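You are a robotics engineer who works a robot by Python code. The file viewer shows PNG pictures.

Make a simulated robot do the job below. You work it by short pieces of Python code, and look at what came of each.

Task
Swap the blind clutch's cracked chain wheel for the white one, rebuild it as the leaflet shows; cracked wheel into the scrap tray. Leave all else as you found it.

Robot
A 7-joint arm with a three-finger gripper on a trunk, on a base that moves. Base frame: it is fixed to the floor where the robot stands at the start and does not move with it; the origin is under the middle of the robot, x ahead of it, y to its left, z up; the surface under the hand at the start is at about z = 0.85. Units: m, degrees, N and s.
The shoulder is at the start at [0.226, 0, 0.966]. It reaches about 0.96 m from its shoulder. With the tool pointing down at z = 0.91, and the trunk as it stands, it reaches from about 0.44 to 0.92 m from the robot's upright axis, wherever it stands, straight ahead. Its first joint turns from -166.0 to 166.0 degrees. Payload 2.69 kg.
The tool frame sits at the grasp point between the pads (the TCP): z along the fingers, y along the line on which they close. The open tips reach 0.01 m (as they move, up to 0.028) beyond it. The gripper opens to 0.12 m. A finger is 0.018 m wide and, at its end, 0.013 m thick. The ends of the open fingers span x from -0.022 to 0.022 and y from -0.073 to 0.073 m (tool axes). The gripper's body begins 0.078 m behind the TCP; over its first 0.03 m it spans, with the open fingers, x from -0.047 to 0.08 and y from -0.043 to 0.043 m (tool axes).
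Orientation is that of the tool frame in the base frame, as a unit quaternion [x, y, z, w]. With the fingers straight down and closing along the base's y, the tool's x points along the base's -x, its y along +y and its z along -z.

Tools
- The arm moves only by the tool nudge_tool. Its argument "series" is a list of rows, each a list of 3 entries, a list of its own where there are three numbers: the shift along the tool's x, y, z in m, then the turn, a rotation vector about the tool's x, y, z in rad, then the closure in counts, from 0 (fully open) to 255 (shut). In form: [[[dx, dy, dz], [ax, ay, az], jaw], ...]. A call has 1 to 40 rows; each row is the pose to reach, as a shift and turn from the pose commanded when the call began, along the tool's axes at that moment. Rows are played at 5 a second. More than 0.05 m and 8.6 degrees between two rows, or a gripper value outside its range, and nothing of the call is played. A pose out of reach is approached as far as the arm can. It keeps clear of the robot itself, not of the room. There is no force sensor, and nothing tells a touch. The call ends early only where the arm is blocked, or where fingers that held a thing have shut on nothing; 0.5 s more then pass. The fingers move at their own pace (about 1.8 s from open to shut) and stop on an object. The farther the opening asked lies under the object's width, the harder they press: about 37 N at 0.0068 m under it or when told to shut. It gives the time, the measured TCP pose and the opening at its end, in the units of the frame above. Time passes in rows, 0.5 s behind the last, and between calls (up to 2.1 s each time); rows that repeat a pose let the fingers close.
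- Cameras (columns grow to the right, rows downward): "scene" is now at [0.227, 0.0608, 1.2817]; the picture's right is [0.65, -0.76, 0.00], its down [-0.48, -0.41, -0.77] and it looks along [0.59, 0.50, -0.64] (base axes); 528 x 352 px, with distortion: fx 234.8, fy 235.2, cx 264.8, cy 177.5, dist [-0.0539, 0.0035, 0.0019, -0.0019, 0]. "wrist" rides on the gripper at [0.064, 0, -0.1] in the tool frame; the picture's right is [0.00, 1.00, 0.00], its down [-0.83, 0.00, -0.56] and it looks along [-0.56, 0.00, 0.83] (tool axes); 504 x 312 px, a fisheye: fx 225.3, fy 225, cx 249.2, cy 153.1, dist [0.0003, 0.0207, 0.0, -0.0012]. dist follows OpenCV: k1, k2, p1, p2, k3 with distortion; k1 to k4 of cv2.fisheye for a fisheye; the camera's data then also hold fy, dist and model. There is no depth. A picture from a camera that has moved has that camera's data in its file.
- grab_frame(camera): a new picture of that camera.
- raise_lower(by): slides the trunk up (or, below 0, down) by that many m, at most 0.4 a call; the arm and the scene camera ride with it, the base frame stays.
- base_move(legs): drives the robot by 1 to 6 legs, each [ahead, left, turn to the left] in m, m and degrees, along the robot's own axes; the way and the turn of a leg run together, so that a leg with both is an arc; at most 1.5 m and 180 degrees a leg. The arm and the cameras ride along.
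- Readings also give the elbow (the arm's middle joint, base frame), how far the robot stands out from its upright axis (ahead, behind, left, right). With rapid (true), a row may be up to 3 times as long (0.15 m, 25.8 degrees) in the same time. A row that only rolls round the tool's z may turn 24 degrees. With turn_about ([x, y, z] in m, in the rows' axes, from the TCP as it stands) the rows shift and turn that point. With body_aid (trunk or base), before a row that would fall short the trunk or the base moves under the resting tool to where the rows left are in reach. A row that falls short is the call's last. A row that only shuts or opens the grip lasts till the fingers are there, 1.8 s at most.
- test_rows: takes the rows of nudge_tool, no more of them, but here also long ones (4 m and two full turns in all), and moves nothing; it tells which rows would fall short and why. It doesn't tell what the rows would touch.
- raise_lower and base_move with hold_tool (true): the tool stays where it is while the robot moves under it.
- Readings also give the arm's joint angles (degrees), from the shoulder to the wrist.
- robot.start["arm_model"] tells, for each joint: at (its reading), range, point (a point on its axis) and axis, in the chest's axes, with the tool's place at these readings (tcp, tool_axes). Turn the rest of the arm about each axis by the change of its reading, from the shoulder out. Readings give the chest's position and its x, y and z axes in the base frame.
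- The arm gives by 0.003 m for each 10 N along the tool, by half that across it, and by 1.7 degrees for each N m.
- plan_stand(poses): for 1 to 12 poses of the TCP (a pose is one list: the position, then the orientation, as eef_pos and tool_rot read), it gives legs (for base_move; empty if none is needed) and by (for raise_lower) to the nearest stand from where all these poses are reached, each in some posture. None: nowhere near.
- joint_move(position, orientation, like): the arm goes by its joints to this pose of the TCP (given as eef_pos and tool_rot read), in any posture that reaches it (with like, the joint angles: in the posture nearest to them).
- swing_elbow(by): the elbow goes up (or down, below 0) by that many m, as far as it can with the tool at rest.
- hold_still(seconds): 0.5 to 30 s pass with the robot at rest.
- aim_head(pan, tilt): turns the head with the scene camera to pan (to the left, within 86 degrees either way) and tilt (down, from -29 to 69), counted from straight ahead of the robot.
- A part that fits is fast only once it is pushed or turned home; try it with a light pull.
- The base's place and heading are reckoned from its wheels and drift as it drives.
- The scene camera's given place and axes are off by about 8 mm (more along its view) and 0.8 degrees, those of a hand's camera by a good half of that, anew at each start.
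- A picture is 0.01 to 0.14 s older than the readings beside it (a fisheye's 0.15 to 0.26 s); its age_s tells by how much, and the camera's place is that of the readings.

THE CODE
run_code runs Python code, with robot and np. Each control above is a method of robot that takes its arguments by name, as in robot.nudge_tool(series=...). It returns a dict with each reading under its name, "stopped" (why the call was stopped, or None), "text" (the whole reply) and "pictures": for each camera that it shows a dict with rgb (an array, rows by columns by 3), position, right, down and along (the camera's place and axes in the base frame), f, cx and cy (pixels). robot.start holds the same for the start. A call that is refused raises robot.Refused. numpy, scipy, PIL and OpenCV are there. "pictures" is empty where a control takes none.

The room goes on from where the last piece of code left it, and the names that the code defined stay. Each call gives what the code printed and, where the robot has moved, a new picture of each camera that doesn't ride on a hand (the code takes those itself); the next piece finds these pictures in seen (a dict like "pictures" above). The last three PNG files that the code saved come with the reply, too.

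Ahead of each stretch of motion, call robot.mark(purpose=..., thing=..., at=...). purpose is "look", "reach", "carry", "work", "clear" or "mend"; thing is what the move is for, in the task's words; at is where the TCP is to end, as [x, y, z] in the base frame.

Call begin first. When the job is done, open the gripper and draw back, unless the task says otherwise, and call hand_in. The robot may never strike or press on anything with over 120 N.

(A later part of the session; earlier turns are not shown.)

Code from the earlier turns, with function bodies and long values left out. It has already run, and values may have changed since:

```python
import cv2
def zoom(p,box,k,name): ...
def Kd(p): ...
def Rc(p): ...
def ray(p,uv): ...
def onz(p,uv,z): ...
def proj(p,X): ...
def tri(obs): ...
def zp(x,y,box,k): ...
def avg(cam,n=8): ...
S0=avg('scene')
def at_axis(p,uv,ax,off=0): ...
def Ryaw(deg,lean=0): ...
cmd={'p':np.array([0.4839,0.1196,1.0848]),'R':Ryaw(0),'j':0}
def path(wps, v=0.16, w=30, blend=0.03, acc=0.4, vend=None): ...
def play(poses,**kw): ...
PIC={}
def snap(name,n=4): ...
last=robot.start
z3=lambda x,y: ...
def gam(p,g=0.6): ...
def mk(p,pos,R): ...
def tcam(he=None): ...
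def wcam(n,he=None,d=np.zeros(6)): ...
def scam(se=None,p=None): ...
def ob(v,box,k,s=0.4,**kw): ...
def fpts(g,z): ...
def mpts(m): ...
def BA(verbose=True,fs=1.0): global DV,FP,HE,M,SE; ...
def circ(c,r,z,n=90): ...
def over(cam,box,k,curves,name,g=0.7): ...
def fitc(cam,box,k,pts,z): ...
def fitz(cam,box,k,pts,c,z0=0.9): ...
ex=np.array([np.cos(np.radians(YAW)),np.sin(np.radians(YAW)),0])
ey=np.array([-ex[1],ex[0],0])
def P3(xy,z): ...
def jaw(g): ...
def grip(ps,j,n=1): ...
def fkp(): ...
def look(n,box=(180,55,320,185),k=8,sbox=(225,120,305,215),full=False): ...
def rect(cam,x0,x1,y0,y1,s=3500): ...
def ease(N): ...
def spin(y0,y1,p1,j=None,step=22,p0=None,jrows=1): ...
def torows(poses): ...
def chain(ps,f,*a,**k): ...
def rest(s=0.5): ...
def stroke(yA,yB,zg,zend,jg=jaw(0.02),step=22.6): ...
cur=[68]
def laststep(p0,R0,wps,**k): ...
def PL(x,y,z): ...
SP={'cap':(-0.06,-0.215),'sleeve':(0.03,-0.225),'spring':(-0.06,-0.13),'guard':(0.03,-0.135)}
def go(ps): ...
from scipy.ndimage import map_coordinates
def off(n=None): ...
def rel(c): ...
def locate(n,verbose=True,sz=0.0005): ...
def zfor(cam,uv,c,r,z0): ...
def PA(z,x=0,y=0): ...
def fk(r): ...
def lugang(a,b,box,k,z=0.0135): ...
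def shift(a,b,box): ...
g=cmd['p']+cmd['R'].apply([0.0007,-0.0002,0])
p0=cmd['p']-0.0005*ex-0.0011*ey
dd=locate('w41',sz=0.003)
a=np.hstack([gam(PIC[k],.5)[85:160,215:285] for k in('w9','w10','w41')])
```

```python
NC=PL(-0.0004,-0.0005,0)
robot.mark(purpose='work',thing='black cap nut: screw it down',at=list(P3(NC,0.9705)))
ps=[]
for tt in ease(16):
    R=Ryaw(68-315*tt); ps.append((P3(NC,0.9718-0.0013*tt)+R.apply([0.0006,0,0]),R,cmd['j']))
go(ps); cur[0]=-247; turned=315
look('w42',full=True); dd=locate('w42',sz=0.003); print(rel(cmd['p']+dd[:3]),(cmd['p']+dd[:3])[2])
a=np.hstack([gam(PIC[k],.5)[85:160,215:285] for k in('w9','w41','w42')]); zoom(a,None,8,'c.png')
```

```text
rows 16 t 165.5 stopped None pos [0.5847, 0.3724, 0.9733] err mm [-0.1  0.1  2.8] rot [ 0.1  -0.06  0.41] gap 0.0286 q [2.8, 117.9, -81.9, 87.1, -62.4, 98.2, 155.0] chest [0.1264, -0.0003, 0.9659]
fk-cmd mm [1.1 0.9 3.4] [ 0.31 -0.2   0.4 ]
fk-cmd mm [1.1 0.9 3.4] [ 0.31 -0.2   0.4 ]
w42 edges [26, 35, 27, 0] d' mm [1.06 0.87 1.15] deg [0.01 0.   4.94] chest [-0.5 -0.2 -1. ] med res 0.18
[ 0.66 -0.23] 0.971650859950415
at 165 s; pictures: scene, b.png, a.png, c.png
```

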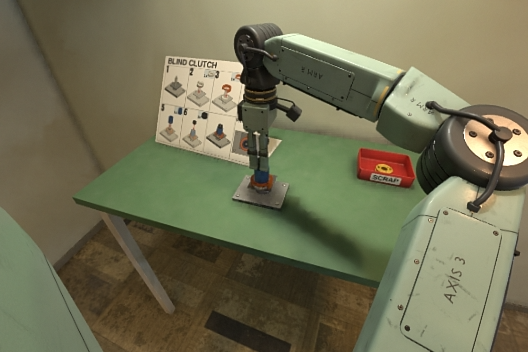

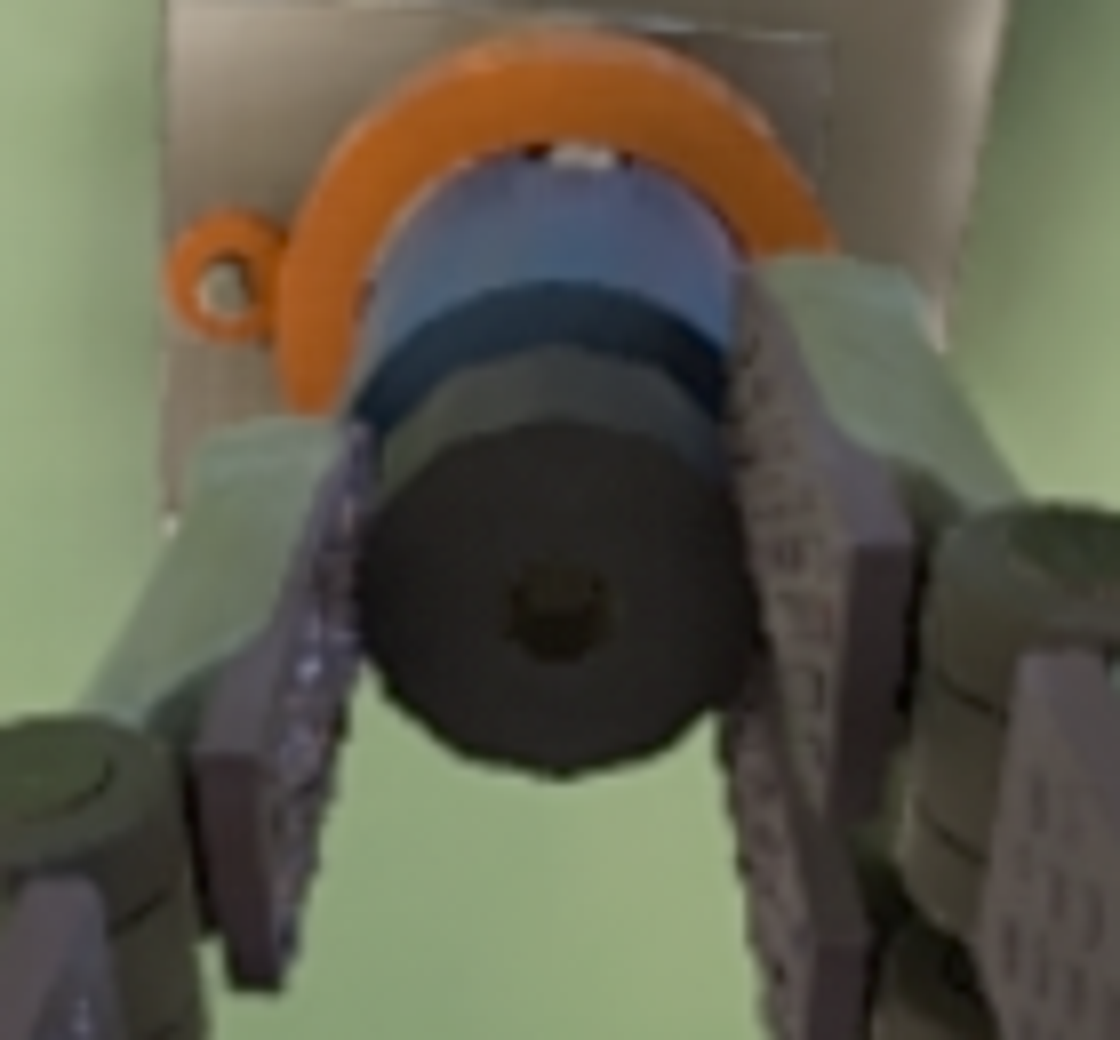

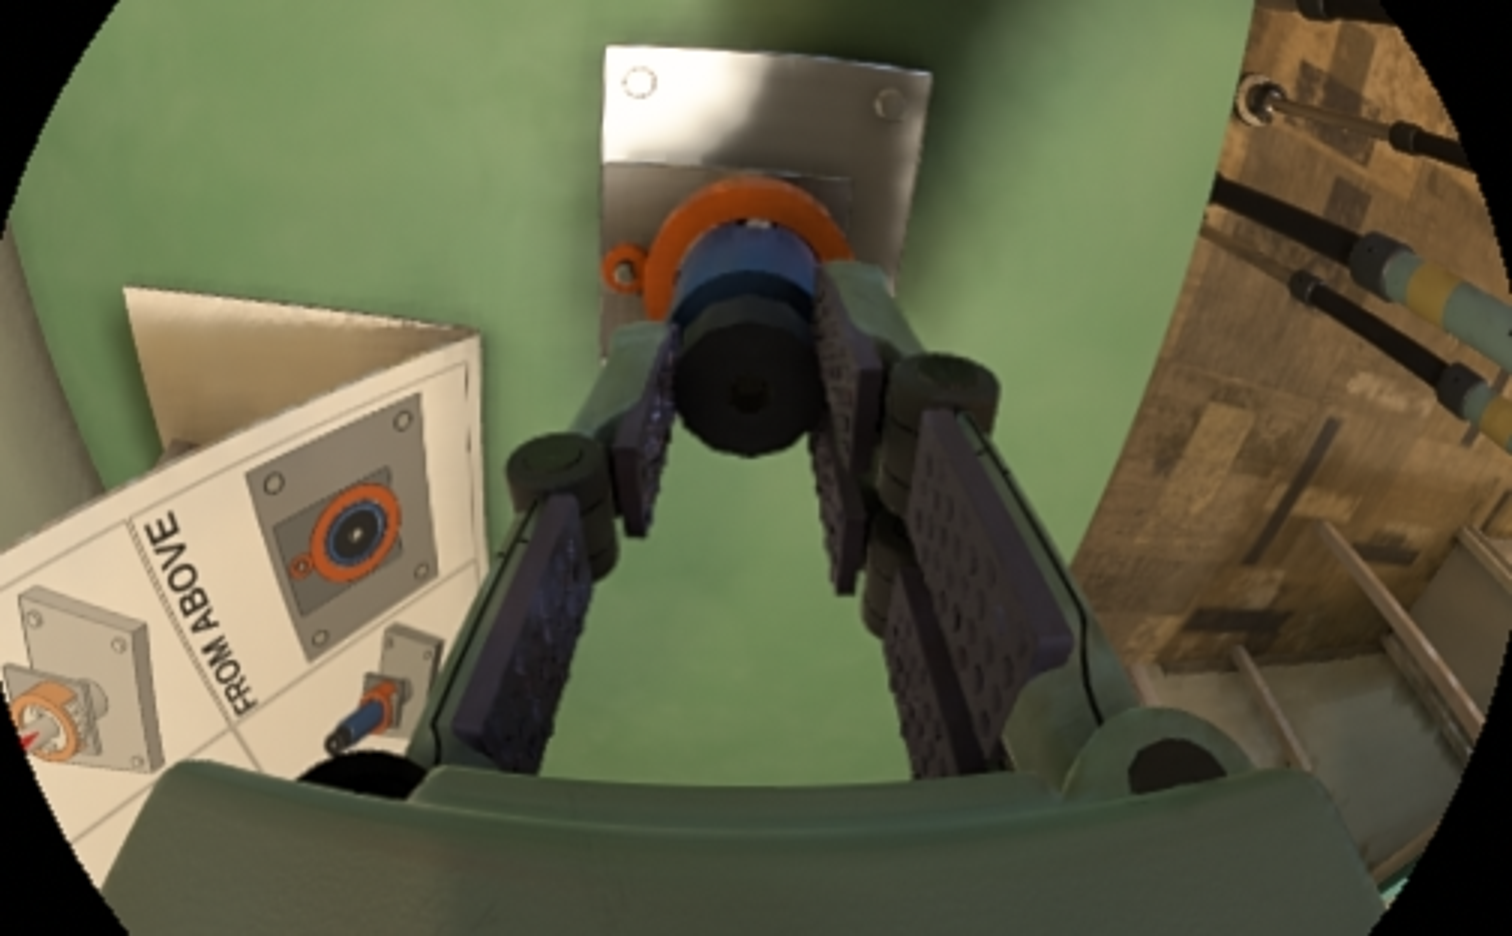

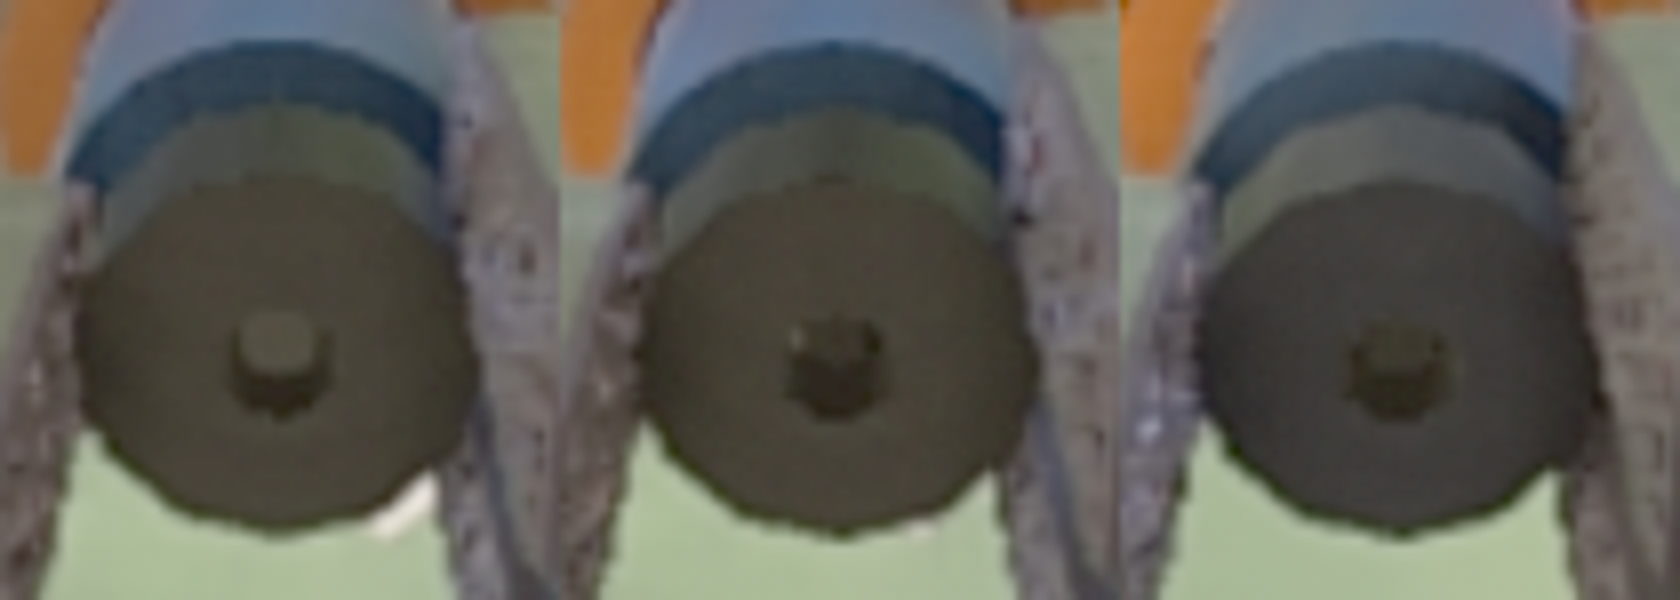

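```python
def cw(zg,zend,yB=-247,yA=68,step=22.6):
    ps=[(cmd['p']+[0,0,0.001],cmd['R'],jaw(0.040))]
    ps=[(cmd['p'],cmd['R'],jaw(0.040))]
    ps=chain(ps,spin,cur[0],yA,P3(NC,zg),step=22.6)
    ps=grip(ps,jaw(0.02))
    ps=chain(ps,spin,yA,yB,P3(NC,zend),step=step)
    go(ps); cur[0]=yB
robot.mark(purpose='work',thing='black cap nut: screw it down',at=list(P3(NC,0.9705)))
cw(0.9726,0.9705); turned+=315
look('w43',sbox=None); dd=locate('w43',sz=0.003); print(rel(cmd['p']+dd[:3]),(cmd['p']+dd[:3])[2])
a=np.hstack([gam(PIC[k],.5)[85:160,215:285] for k in('w5','w42','w43')]); zoom(a,None,8,'b.png')
```

```text
rows 32 t 173.5 stopped None pos [0.5844, 0.3738, 0.973] err mm [-0.1  0.9  2.5] rot [ 0.13 -0.22  0.  ] gap 0.0286 q [2.7, 118.3, -82.6, 87.2, -62.0, 97.8, 155.3] chest [0.1266, -0.0001, 0.9664]
fk-cmd mm [0.7 0.6 1.3] [ 0.03 -0.19  0.02]
fk-cmd mm [0.7 0.6 1.3] [ 0.03 -0.19  0.02]
w43 edges [27, 37, 29, 0] d' mm [1.23 0.79 0.21] deg [0.01 0.   4.02] chest [-0.3  0.  -0.5] med res 0.16
[0.83 0.29] 0.9707115812097584
at 173 s; pictures: scene, b.png
```

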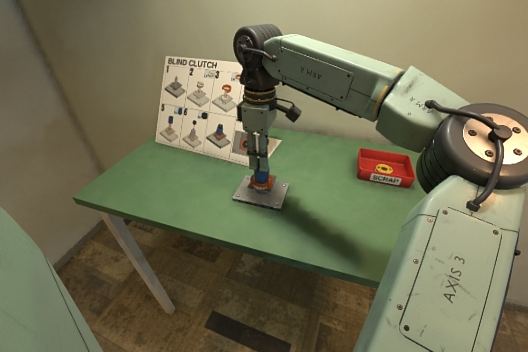

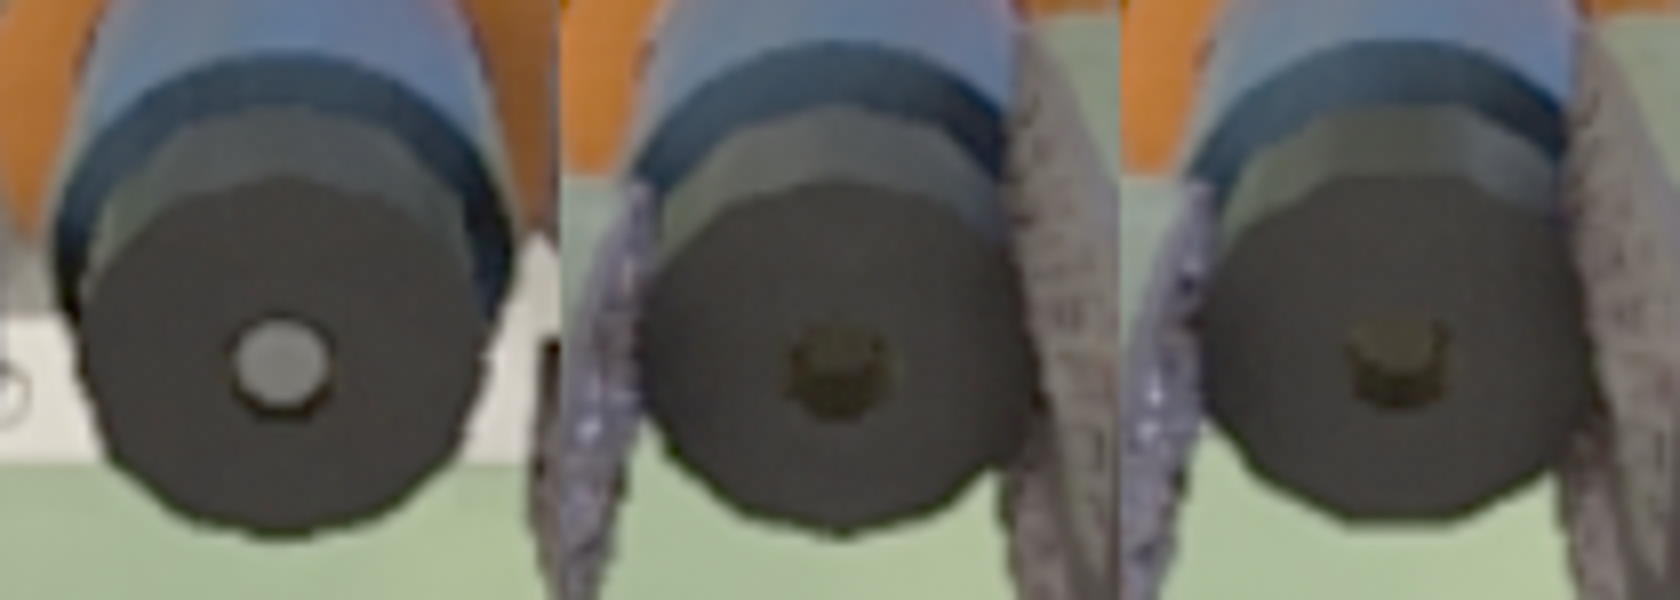

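```python
def yerr(): return np.degrees((fk(last)[1]*cmd['R'].inv()).as_rotvec())[2]
for i,zg in enumerate((0.9713,0.9700)):
    robot.mark(purpose='work',thing='black cap nut: screw it down',at=list(P3(NC,zg-0.002)))
    cw(zg,zg-0.002); turned+=315; snap('w44_%d'%i,6)
    if abs(yerr())>0.8: break
dd=locate('w44_%d'%i,sz=0.003); print(turned,rel(cmd['p']+dd[:3]),(cmd['p']+dd[:3])[2])
a=np.hstack([gam(PIC[k],.5)[85:160,215:285] for k in('w5','w44_0','w44_%d'%i)]); zoom(a,None,8,'b.png')
```

```text
rows 32 t 181.7 stopped None pos [0.5854, 0.3734, 0.9708] err mm [0.9 0.5 1.5] rot [ 0.13 -0.22 -0.25] gap 0.0286 q [2.7, 117.1, -81.4, 87.4, -63.2, 98.8, 156.2] chest [0.1267, -0.0002, 0.966]
fk-cmd mm [ 0.9 -0.4  2.1] [ 0.03 -0.23 -0.33]
rows 32 t 189.7 stopped None pos [0.5839, 0.3729, 0.9696] err mm [-0.6  0.   1.6] rot [ 0.13 -0.22 -0.16] gap 0.0286 q [2.6, 116.5, -80.9, 87.4, -63.7, 99.2, 156.3] chest [0.1268, -0.0003, 0.9657]
fk-cmd mm [ 0.8 -0.   2.8] [ 0.1  -0.14 -0.18]
w44_1 edges [31, 35, 25, 0] d' mm [1.27 0.39 0.08] deg [0.   0.   3.98] chest [-0.1 -0.2 -1.2] med res 0.16
1260 [ 0.87 -0.11] 0.968081040133901
at 190 s; pictures: scene, b.png
```

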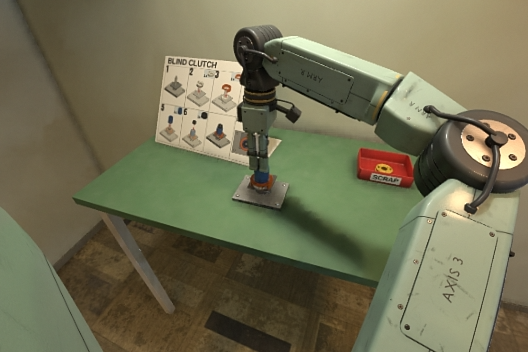

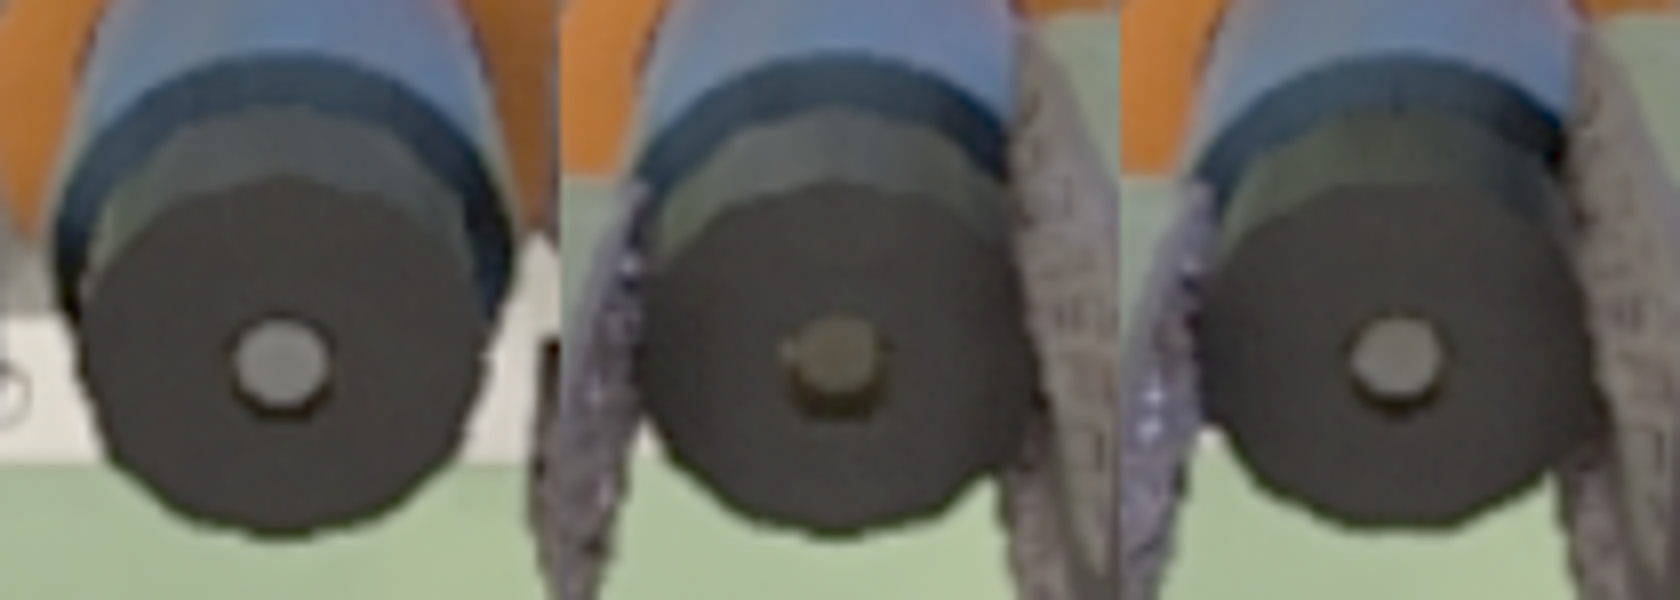

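```python
def phase(n):
    Y=(PIC[n]['rgb'].astype(float)).mean(2); t=tcam(); A=np.radians(np.arange(135,226,1.5)); rs=np.arange(0.011,0.019,0.00003); out=[]
    for a in A:
        uv=proj(t,np.c_[rs*np.cos(a),0.0005+rs*np.sin(a),np.full(len(rs),0.0155)]); y=map_coordinates(Y,[uv[:,1],uv[:,0]],order=3)
        lo,hi=y[:30].mean(),y[-30:].mean()
        if hi-lo>60: out.append((a,rs[np.argmax(y>(lo+hi)/2)]))
    a,r=np.array(out).T; Xm=np.c_[np.ones(len(a)),np.cos(a),np.sin(a),np.cos(12*a),np.sin(12*a)]; s=np.linalg.lstsq(Xm,r,rcond=None)[0]
    return round(np.degrees(np.arctan2(s[4],s[3]))/12,1),round(np.hypot(s[3],s[4])*1e3,2)
print([(n,phase(n)) for n in('w3','w5','w6c','w7','w8','w9','w10','w41','w42','w43','w44_0','w44_1')])
robot.mark(purpose='work',thing='black cap nut: screw it home',at=list(P3(NC,0.967)))
cw(0.9687,0.9675,yB=-82); turned+=150; snap('w45',6); print(turned,yerr(),phase('w45'))
ph0=phase('w45')[0]
for k in range(4):
    if abs(yerr())>0.7: break
    go(spin(cur[0],cur[0]-40,cmd['p']-[0,0,0.00017],step=14)); cur[0]-=40; turned+=40
    snap('w46',6); ph=phase('w46'); print(turned,yerr(),ph)
    if abs((ph[0]-ph0+15)%30-15)>3: break
a=np.hstack([gam(PIC[k],.5)[85:160,215:285] for k in('w5','w45','w46' if 'w46' in PIC else 'w45')]); zoom(a,None,8,'b.png')
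```

```text
[('w3', (np.float64(0.2), np.float64(0.22))), ('w5', (np.float64(-1.6), np.float64(0.2))), ('w6c', (np.float64(-0.5), np.float64(0.23))), ('w7', (np.float64(-1.0), np.float64(0.22))), ('w8', (np.float64(14.8), np.float64(0.26))), ('w9', (np.float64(0.0), np.float64(0.21))), ('w10', (np.float64(-0.9), np.float64(0.24))), ('w41', (np.float64(-2.2), np.float64(0.23))), ('w42', (np.float64(-1.0), np.float64(0.21))), ('w43', (np.float64(13.7), np.float64(0.21))), ('w44_0', (np.float64(-0.5), np.float64(0.22))), ('w44_1', (np.float64(14.1), np.float64(0.25)))]
rows 25 t 196.4 stopped None pos [0.5831, 0.3733, 0.968] err mm [-1.4  0.4  0.5] rot [ 0.16  0.01 -0.13] gap 0.0286 q [2.3, 115.0, -79.5, 87.7, -65.0, 100.3, -7.8] chest [0.1264, -0.0002, 0.9655]
fk-cmd mm [-1.3  0.9  2.2] [ 0.18 -0.01 -0.13]
1410 -0.1314983057391352 (np.float64(-7.2), np.float64(0.18))
rows 4 t 197.5 stopped None pos [0.5831, 0.3746, 0.9678] err mm [-1.4  1.7  0.5] rot [0.3  0.17 0.41] gap 0.0286 q [2.5, 116.4, -81.0, 87.4, -63.5, 99.0, 30.7] chest [0.1256, 0.001, 0.9661]
fk-cmd mm [-0.3  1.2  2.3] [0.22 0.16 0.51]
1450 0.5061116011449425 (np.float64(-6.4), np.float64(0.3))
rows 4 t 198.6 stopped None pos [0.5831, 0.3745, 0.9674] err mm [-1.4  1.6  0.2] rot [ 0.49 -0.15  0.76] gap 0.0286 q [2.3, 114.9, -79.5, 87.7, -65.2, 100.2, 71.3] chest [0.1254, 0.0009, 0.9663]
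fk-cmd mm [-0.5  1.3  1.9] [ 0.29 -0.11  0.73]
1490 0.7323259887922335 (np.float64(14.2), np.float64(0.22))
at 199 s; pictures: scene, b.png
```

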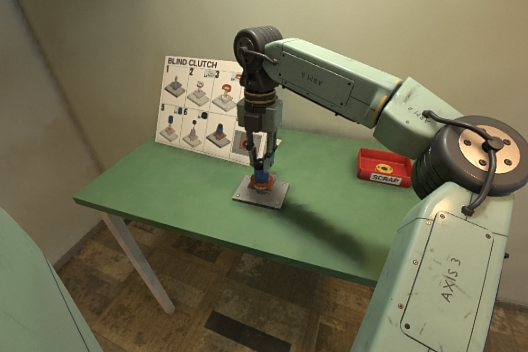

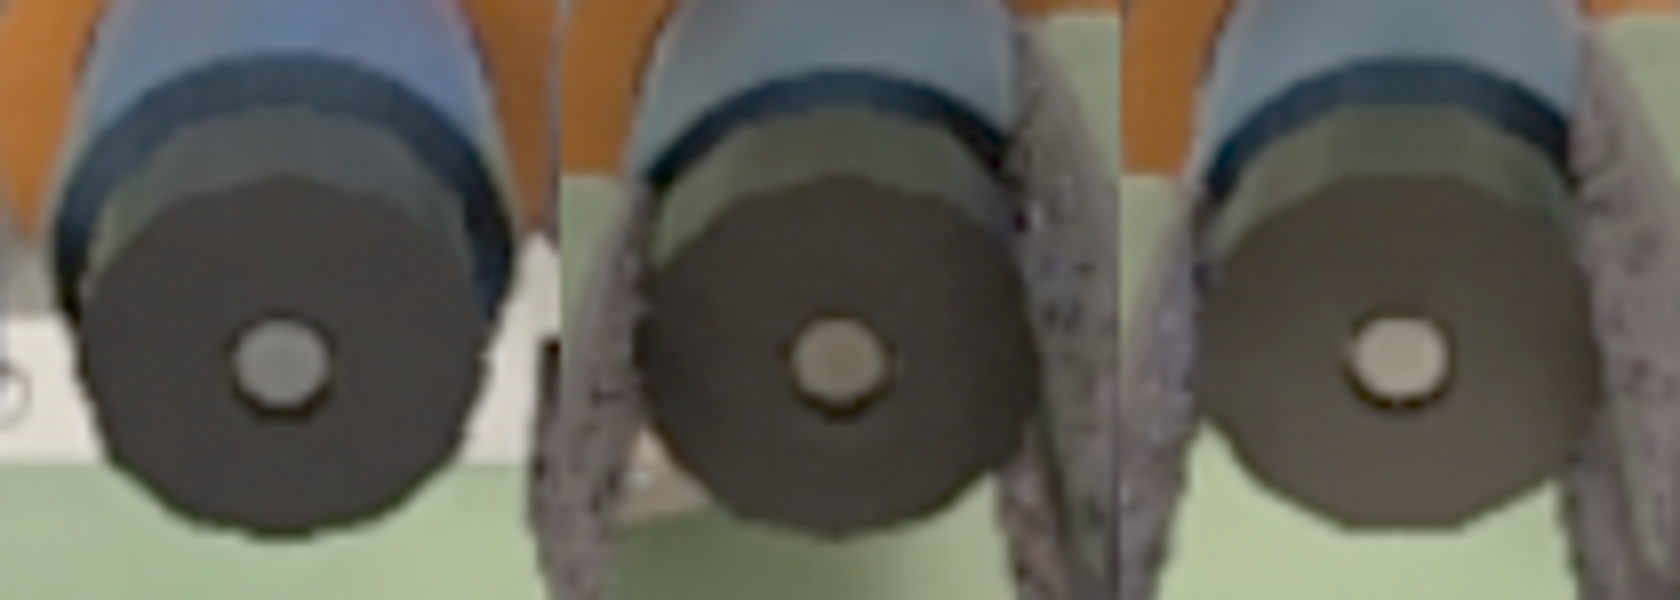

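```python
z0=fk(last)[0][2]
robot.mark(purpose='work',thing='black cap nut: light pull to check that it holds',at=list(cmd['p']+[0,0,0.0042]))
go([(cmd['p']+[0,0,0.002],Ryaw(cur[0]+0.8),cmd['j']),(cmd['p']+[0,0,0.0042],Ryaw(cur[0]+0.8),cmd['j'])])
print('rose mm',(fk(last)[0][2]-z0)*1e3)
look('w47',box=(160,20,340,170),k=7,sbox=None)
a=np.hstack([gam(PIC[k],.5)[85:160,215:285] for k in('w3','w46','w47')]); zoom(a,None,8,'c.png')
```

```text
rows 2 t 199.1 stopped None pos [0.5833, 0.3745, 0.9674] err mm [-1.2  1.6 -4. ] rot [ 0.19  0.26 -0.16] gap 0.0286 q [2.3, 114.9, -79.5, 87.4, -64.9, 100.4, 71.3] chest [0.1258, 0.0012, 0.9661]
fk-cmd mm [-0.2  0.6 -1.5] [ 0.21  0.24 -0.28]
rose mm 0.745258407041316
fk-cmd mm [-0.2  0.6 -1.5] [ 0.21  0.24 -0.28]
at 199 s; pictures: scene, b.png, c.png
```

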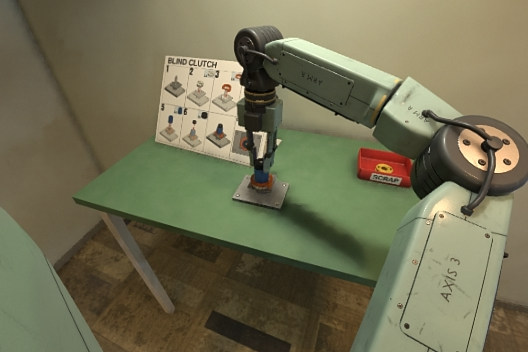

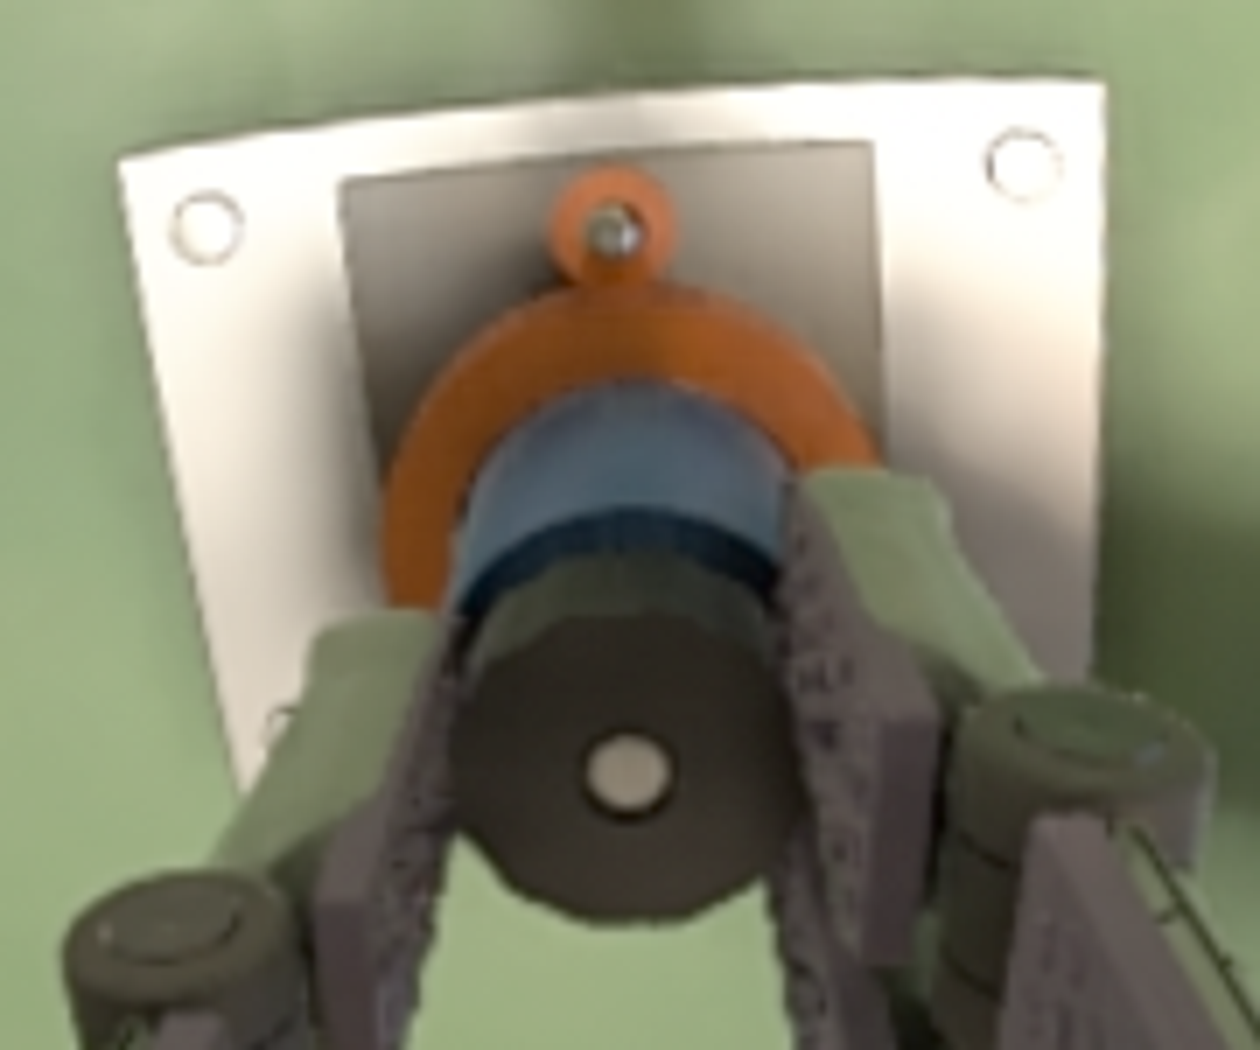

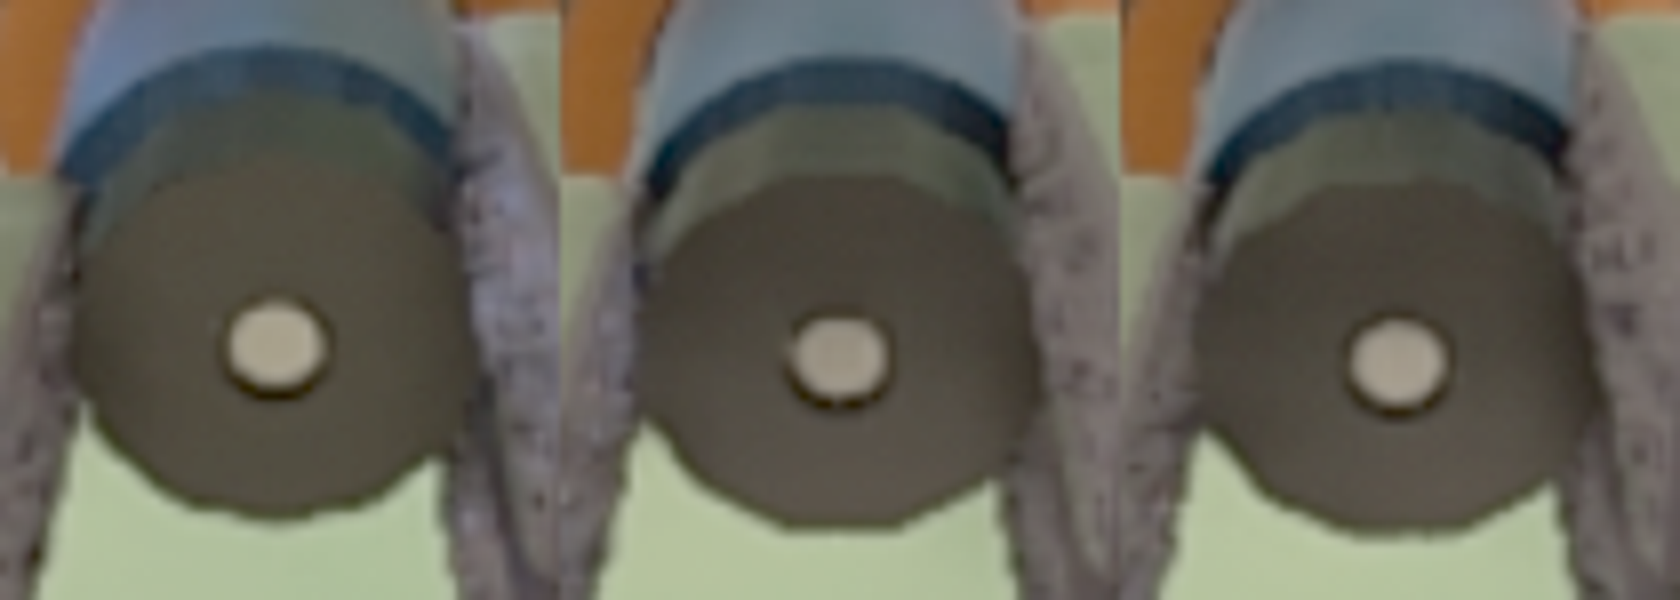

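```python
snap('w47',16)
for n in ('w45','w46','w47'): print(n,phase(n)); locate(n,sz=0.003)
def depth(n):
    Y=(PIC[n]['rgb'].astype(float)).mean(2); t=tcam(); out=[]
    for a in np.radians(np.arange(150,210,1.)):
        rs=np.arange(0.011,0.019,0.00003); uv=proj(t,np.c_[rs*np.cos(a),0.0005+rs*np.sin(a),np.full(len(rs),0.0155)]); y=map_coordinates(Y,[uv[:,1],uv[:,0]],order=3)
        lo,hi=y[:30].mean(),y[-30:].mean(); out.append(rs[np.argmax(y>(lo+hi)/2)])
    sub=cv2.resize(Y[118:142,238:262],None,fx=8,fy=8,interpolation=cv2.INTER_CUBIC); th=(sub[96-10:96+10,80:100].mean()+np.median(sub))/2; yy,xx=np.nonzero(sub>th)
    pin=onz(t,zp(xx.mean(),yy.mean(),(238,118),8),0.0155)
    return round((np.mean(out)+0.955*pin[0])*1e3,2),len(xx)
for n in ('w3','w5','w6c','w7','w44_1','w45','w46','w47'): print(n,depth(n))
```

```text
w45 (np.float64(-7.2), np.float64(0.18))
w45 edges [36, 0, 34, 46] d' mm [ 0.13  1.18 -0.1 ] deg [-0.01 -0.    0.86] chest [-0.5 -0.1 -1.4] med res 0.12
w46 (np.float64(14.2), np.float64(0.22))
w46 edges [2, 28, 55, 60] d' mm [-0.24  1.52 -0.5 ] deg [-0.    0.02  3.71] chest [-1.5  1.  -0.6] med res 0.13
w47 (np.float64(11.9), np.float64(0.2))
w47 edges [2, 0, 54, 60] d' mm [ 0.96 -2.82  8.93] deg [-0.    0.01 -0.26] chest [-1.1  1.3 -0.8] med res 0.09
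w3 (np.float64(15.32), 5090)
w5 (np.float64(15.53), 5083)
w6c (np.float64(15.63), 4952)
w7 (np.float64(16.05), 5064)
w44_1 (np.float64(15.46), 4525)
w45 (np.float64(15.53), 5009)
w46 (np.float64(15.38), 4956)
w47 (np.float64(15.33), 4939)
at 199 s; pictures: none, as the robot has not moved
```

```python
end=PL(-0.05,-0.12,1.06)
robot.mark(purpose='clear',thing='rebuilt blind clutch',at=list(end))
ps=grip([],jaw(0.046))
ps=chain(ps,path,[(P3(NC,1.025),None,jaw(0.07)),(end,None,0)],v=0.15,acc=0.25,blend=0.025)
go(ps); rest()
SF=avg('scene',10)
zoom(np.hstack([S0['rgb'][150:215,225:300],SF['rgb'][150:215,225:300]]),None,10,'a.png'); zoom(SF,None,3,'b.png'); zoom(snap('wf'),None,3,'c.png')
```

```text
rows 11 t 202.1 stopped None pos [0.5846, 0.2438, 1.0612] err mm [-1.   0.3  1.2] rot [ 0.06  0.36 -0.04] gap 0.1199 q [21.6, 119.1, -64.6, 93.2, -57.1, 110.3, 65.7] chest [0.1256, 0.0009, 0.9662]
fk-cmd mm [ 0.3 -0.4  2.6] [ 0.02  0.19 -0.11]
rest t 202.6 err [-1.   0.7  1.1] gap 0.1199 [21.4, 119.1, -64.7, 93.1, -57.1, 110.3, 65.7]
at 203 s; pictures: scene, a.png, b.png, c.png
```

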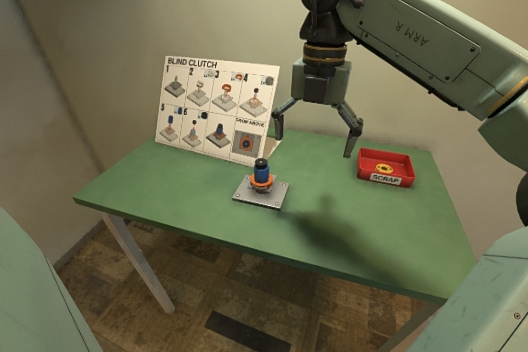

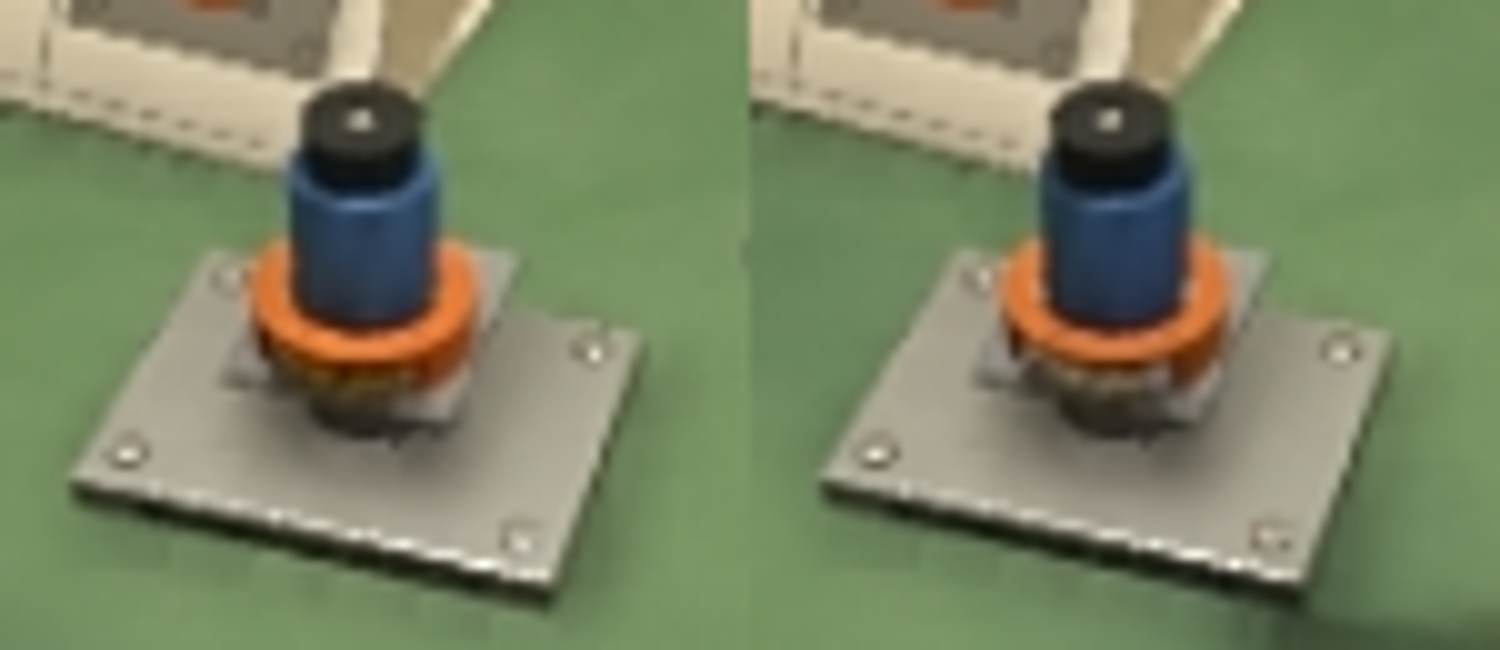

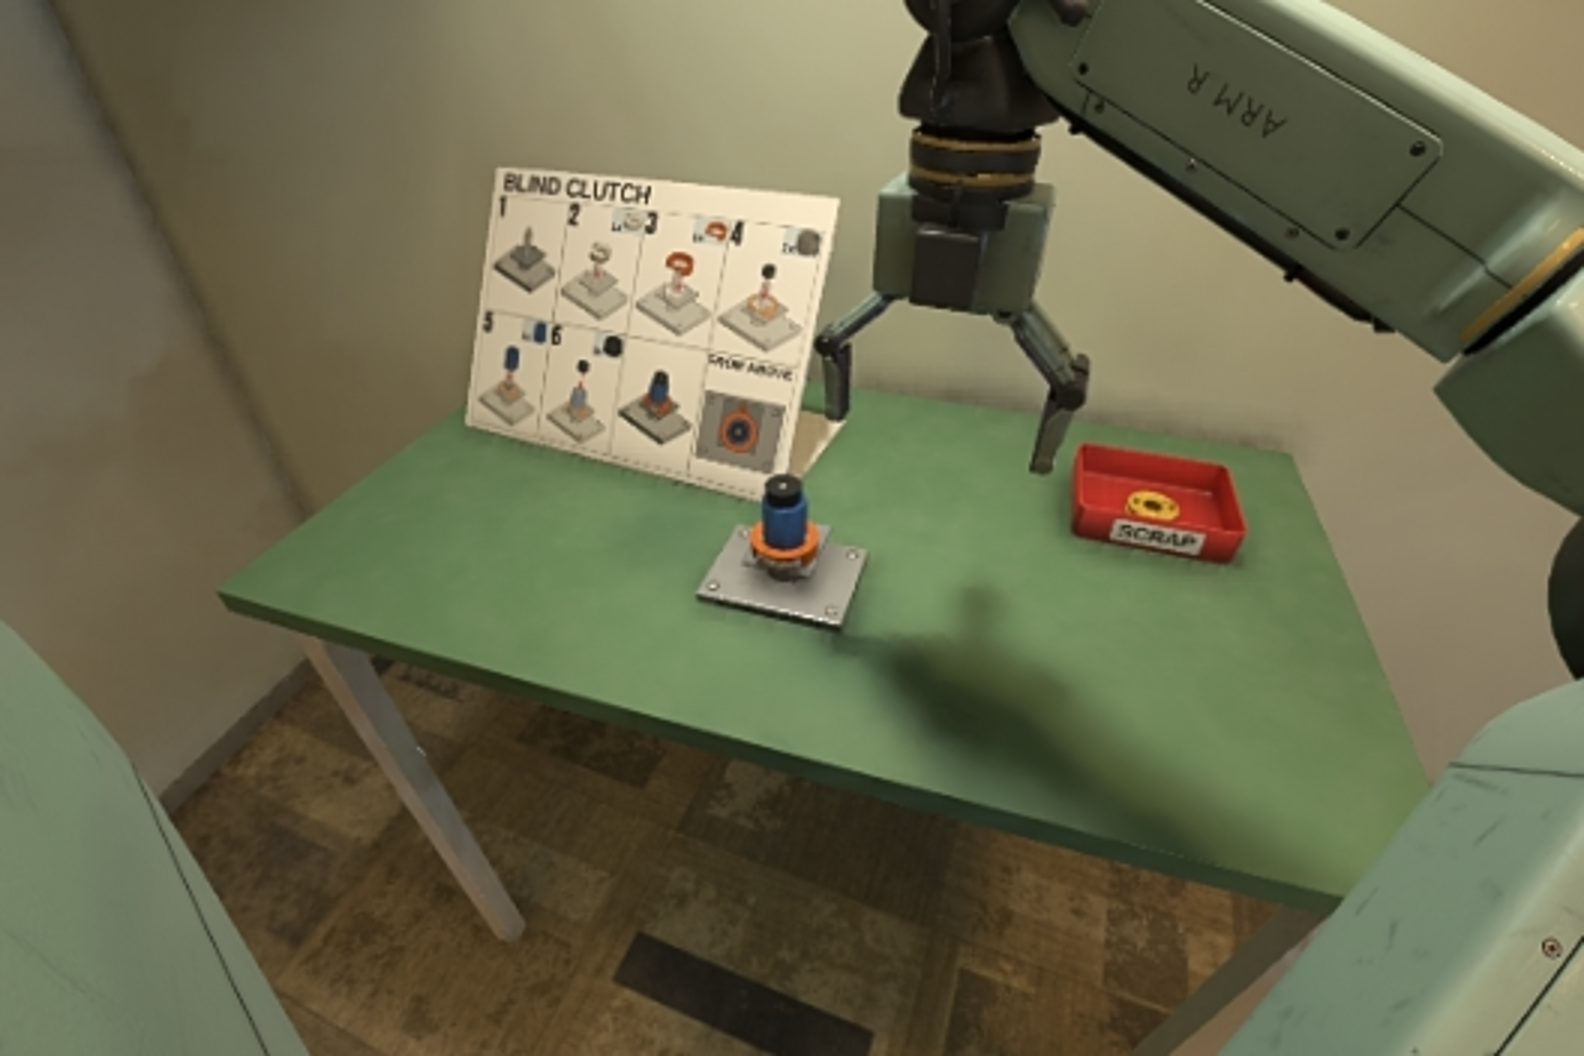

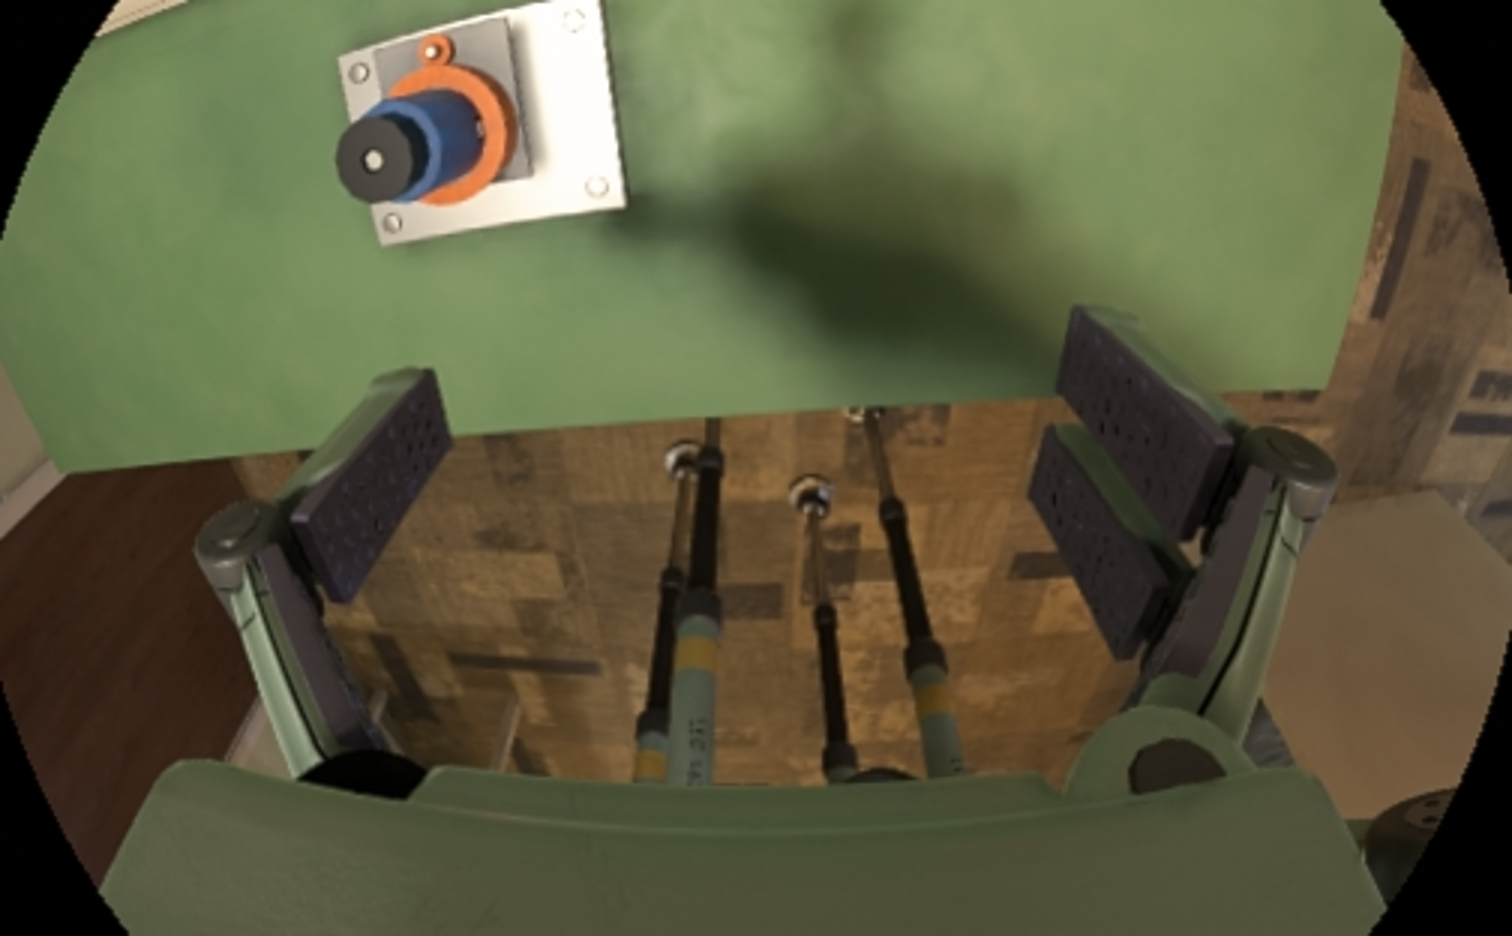

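Request:
hand_in()

```text
Handed in.
```

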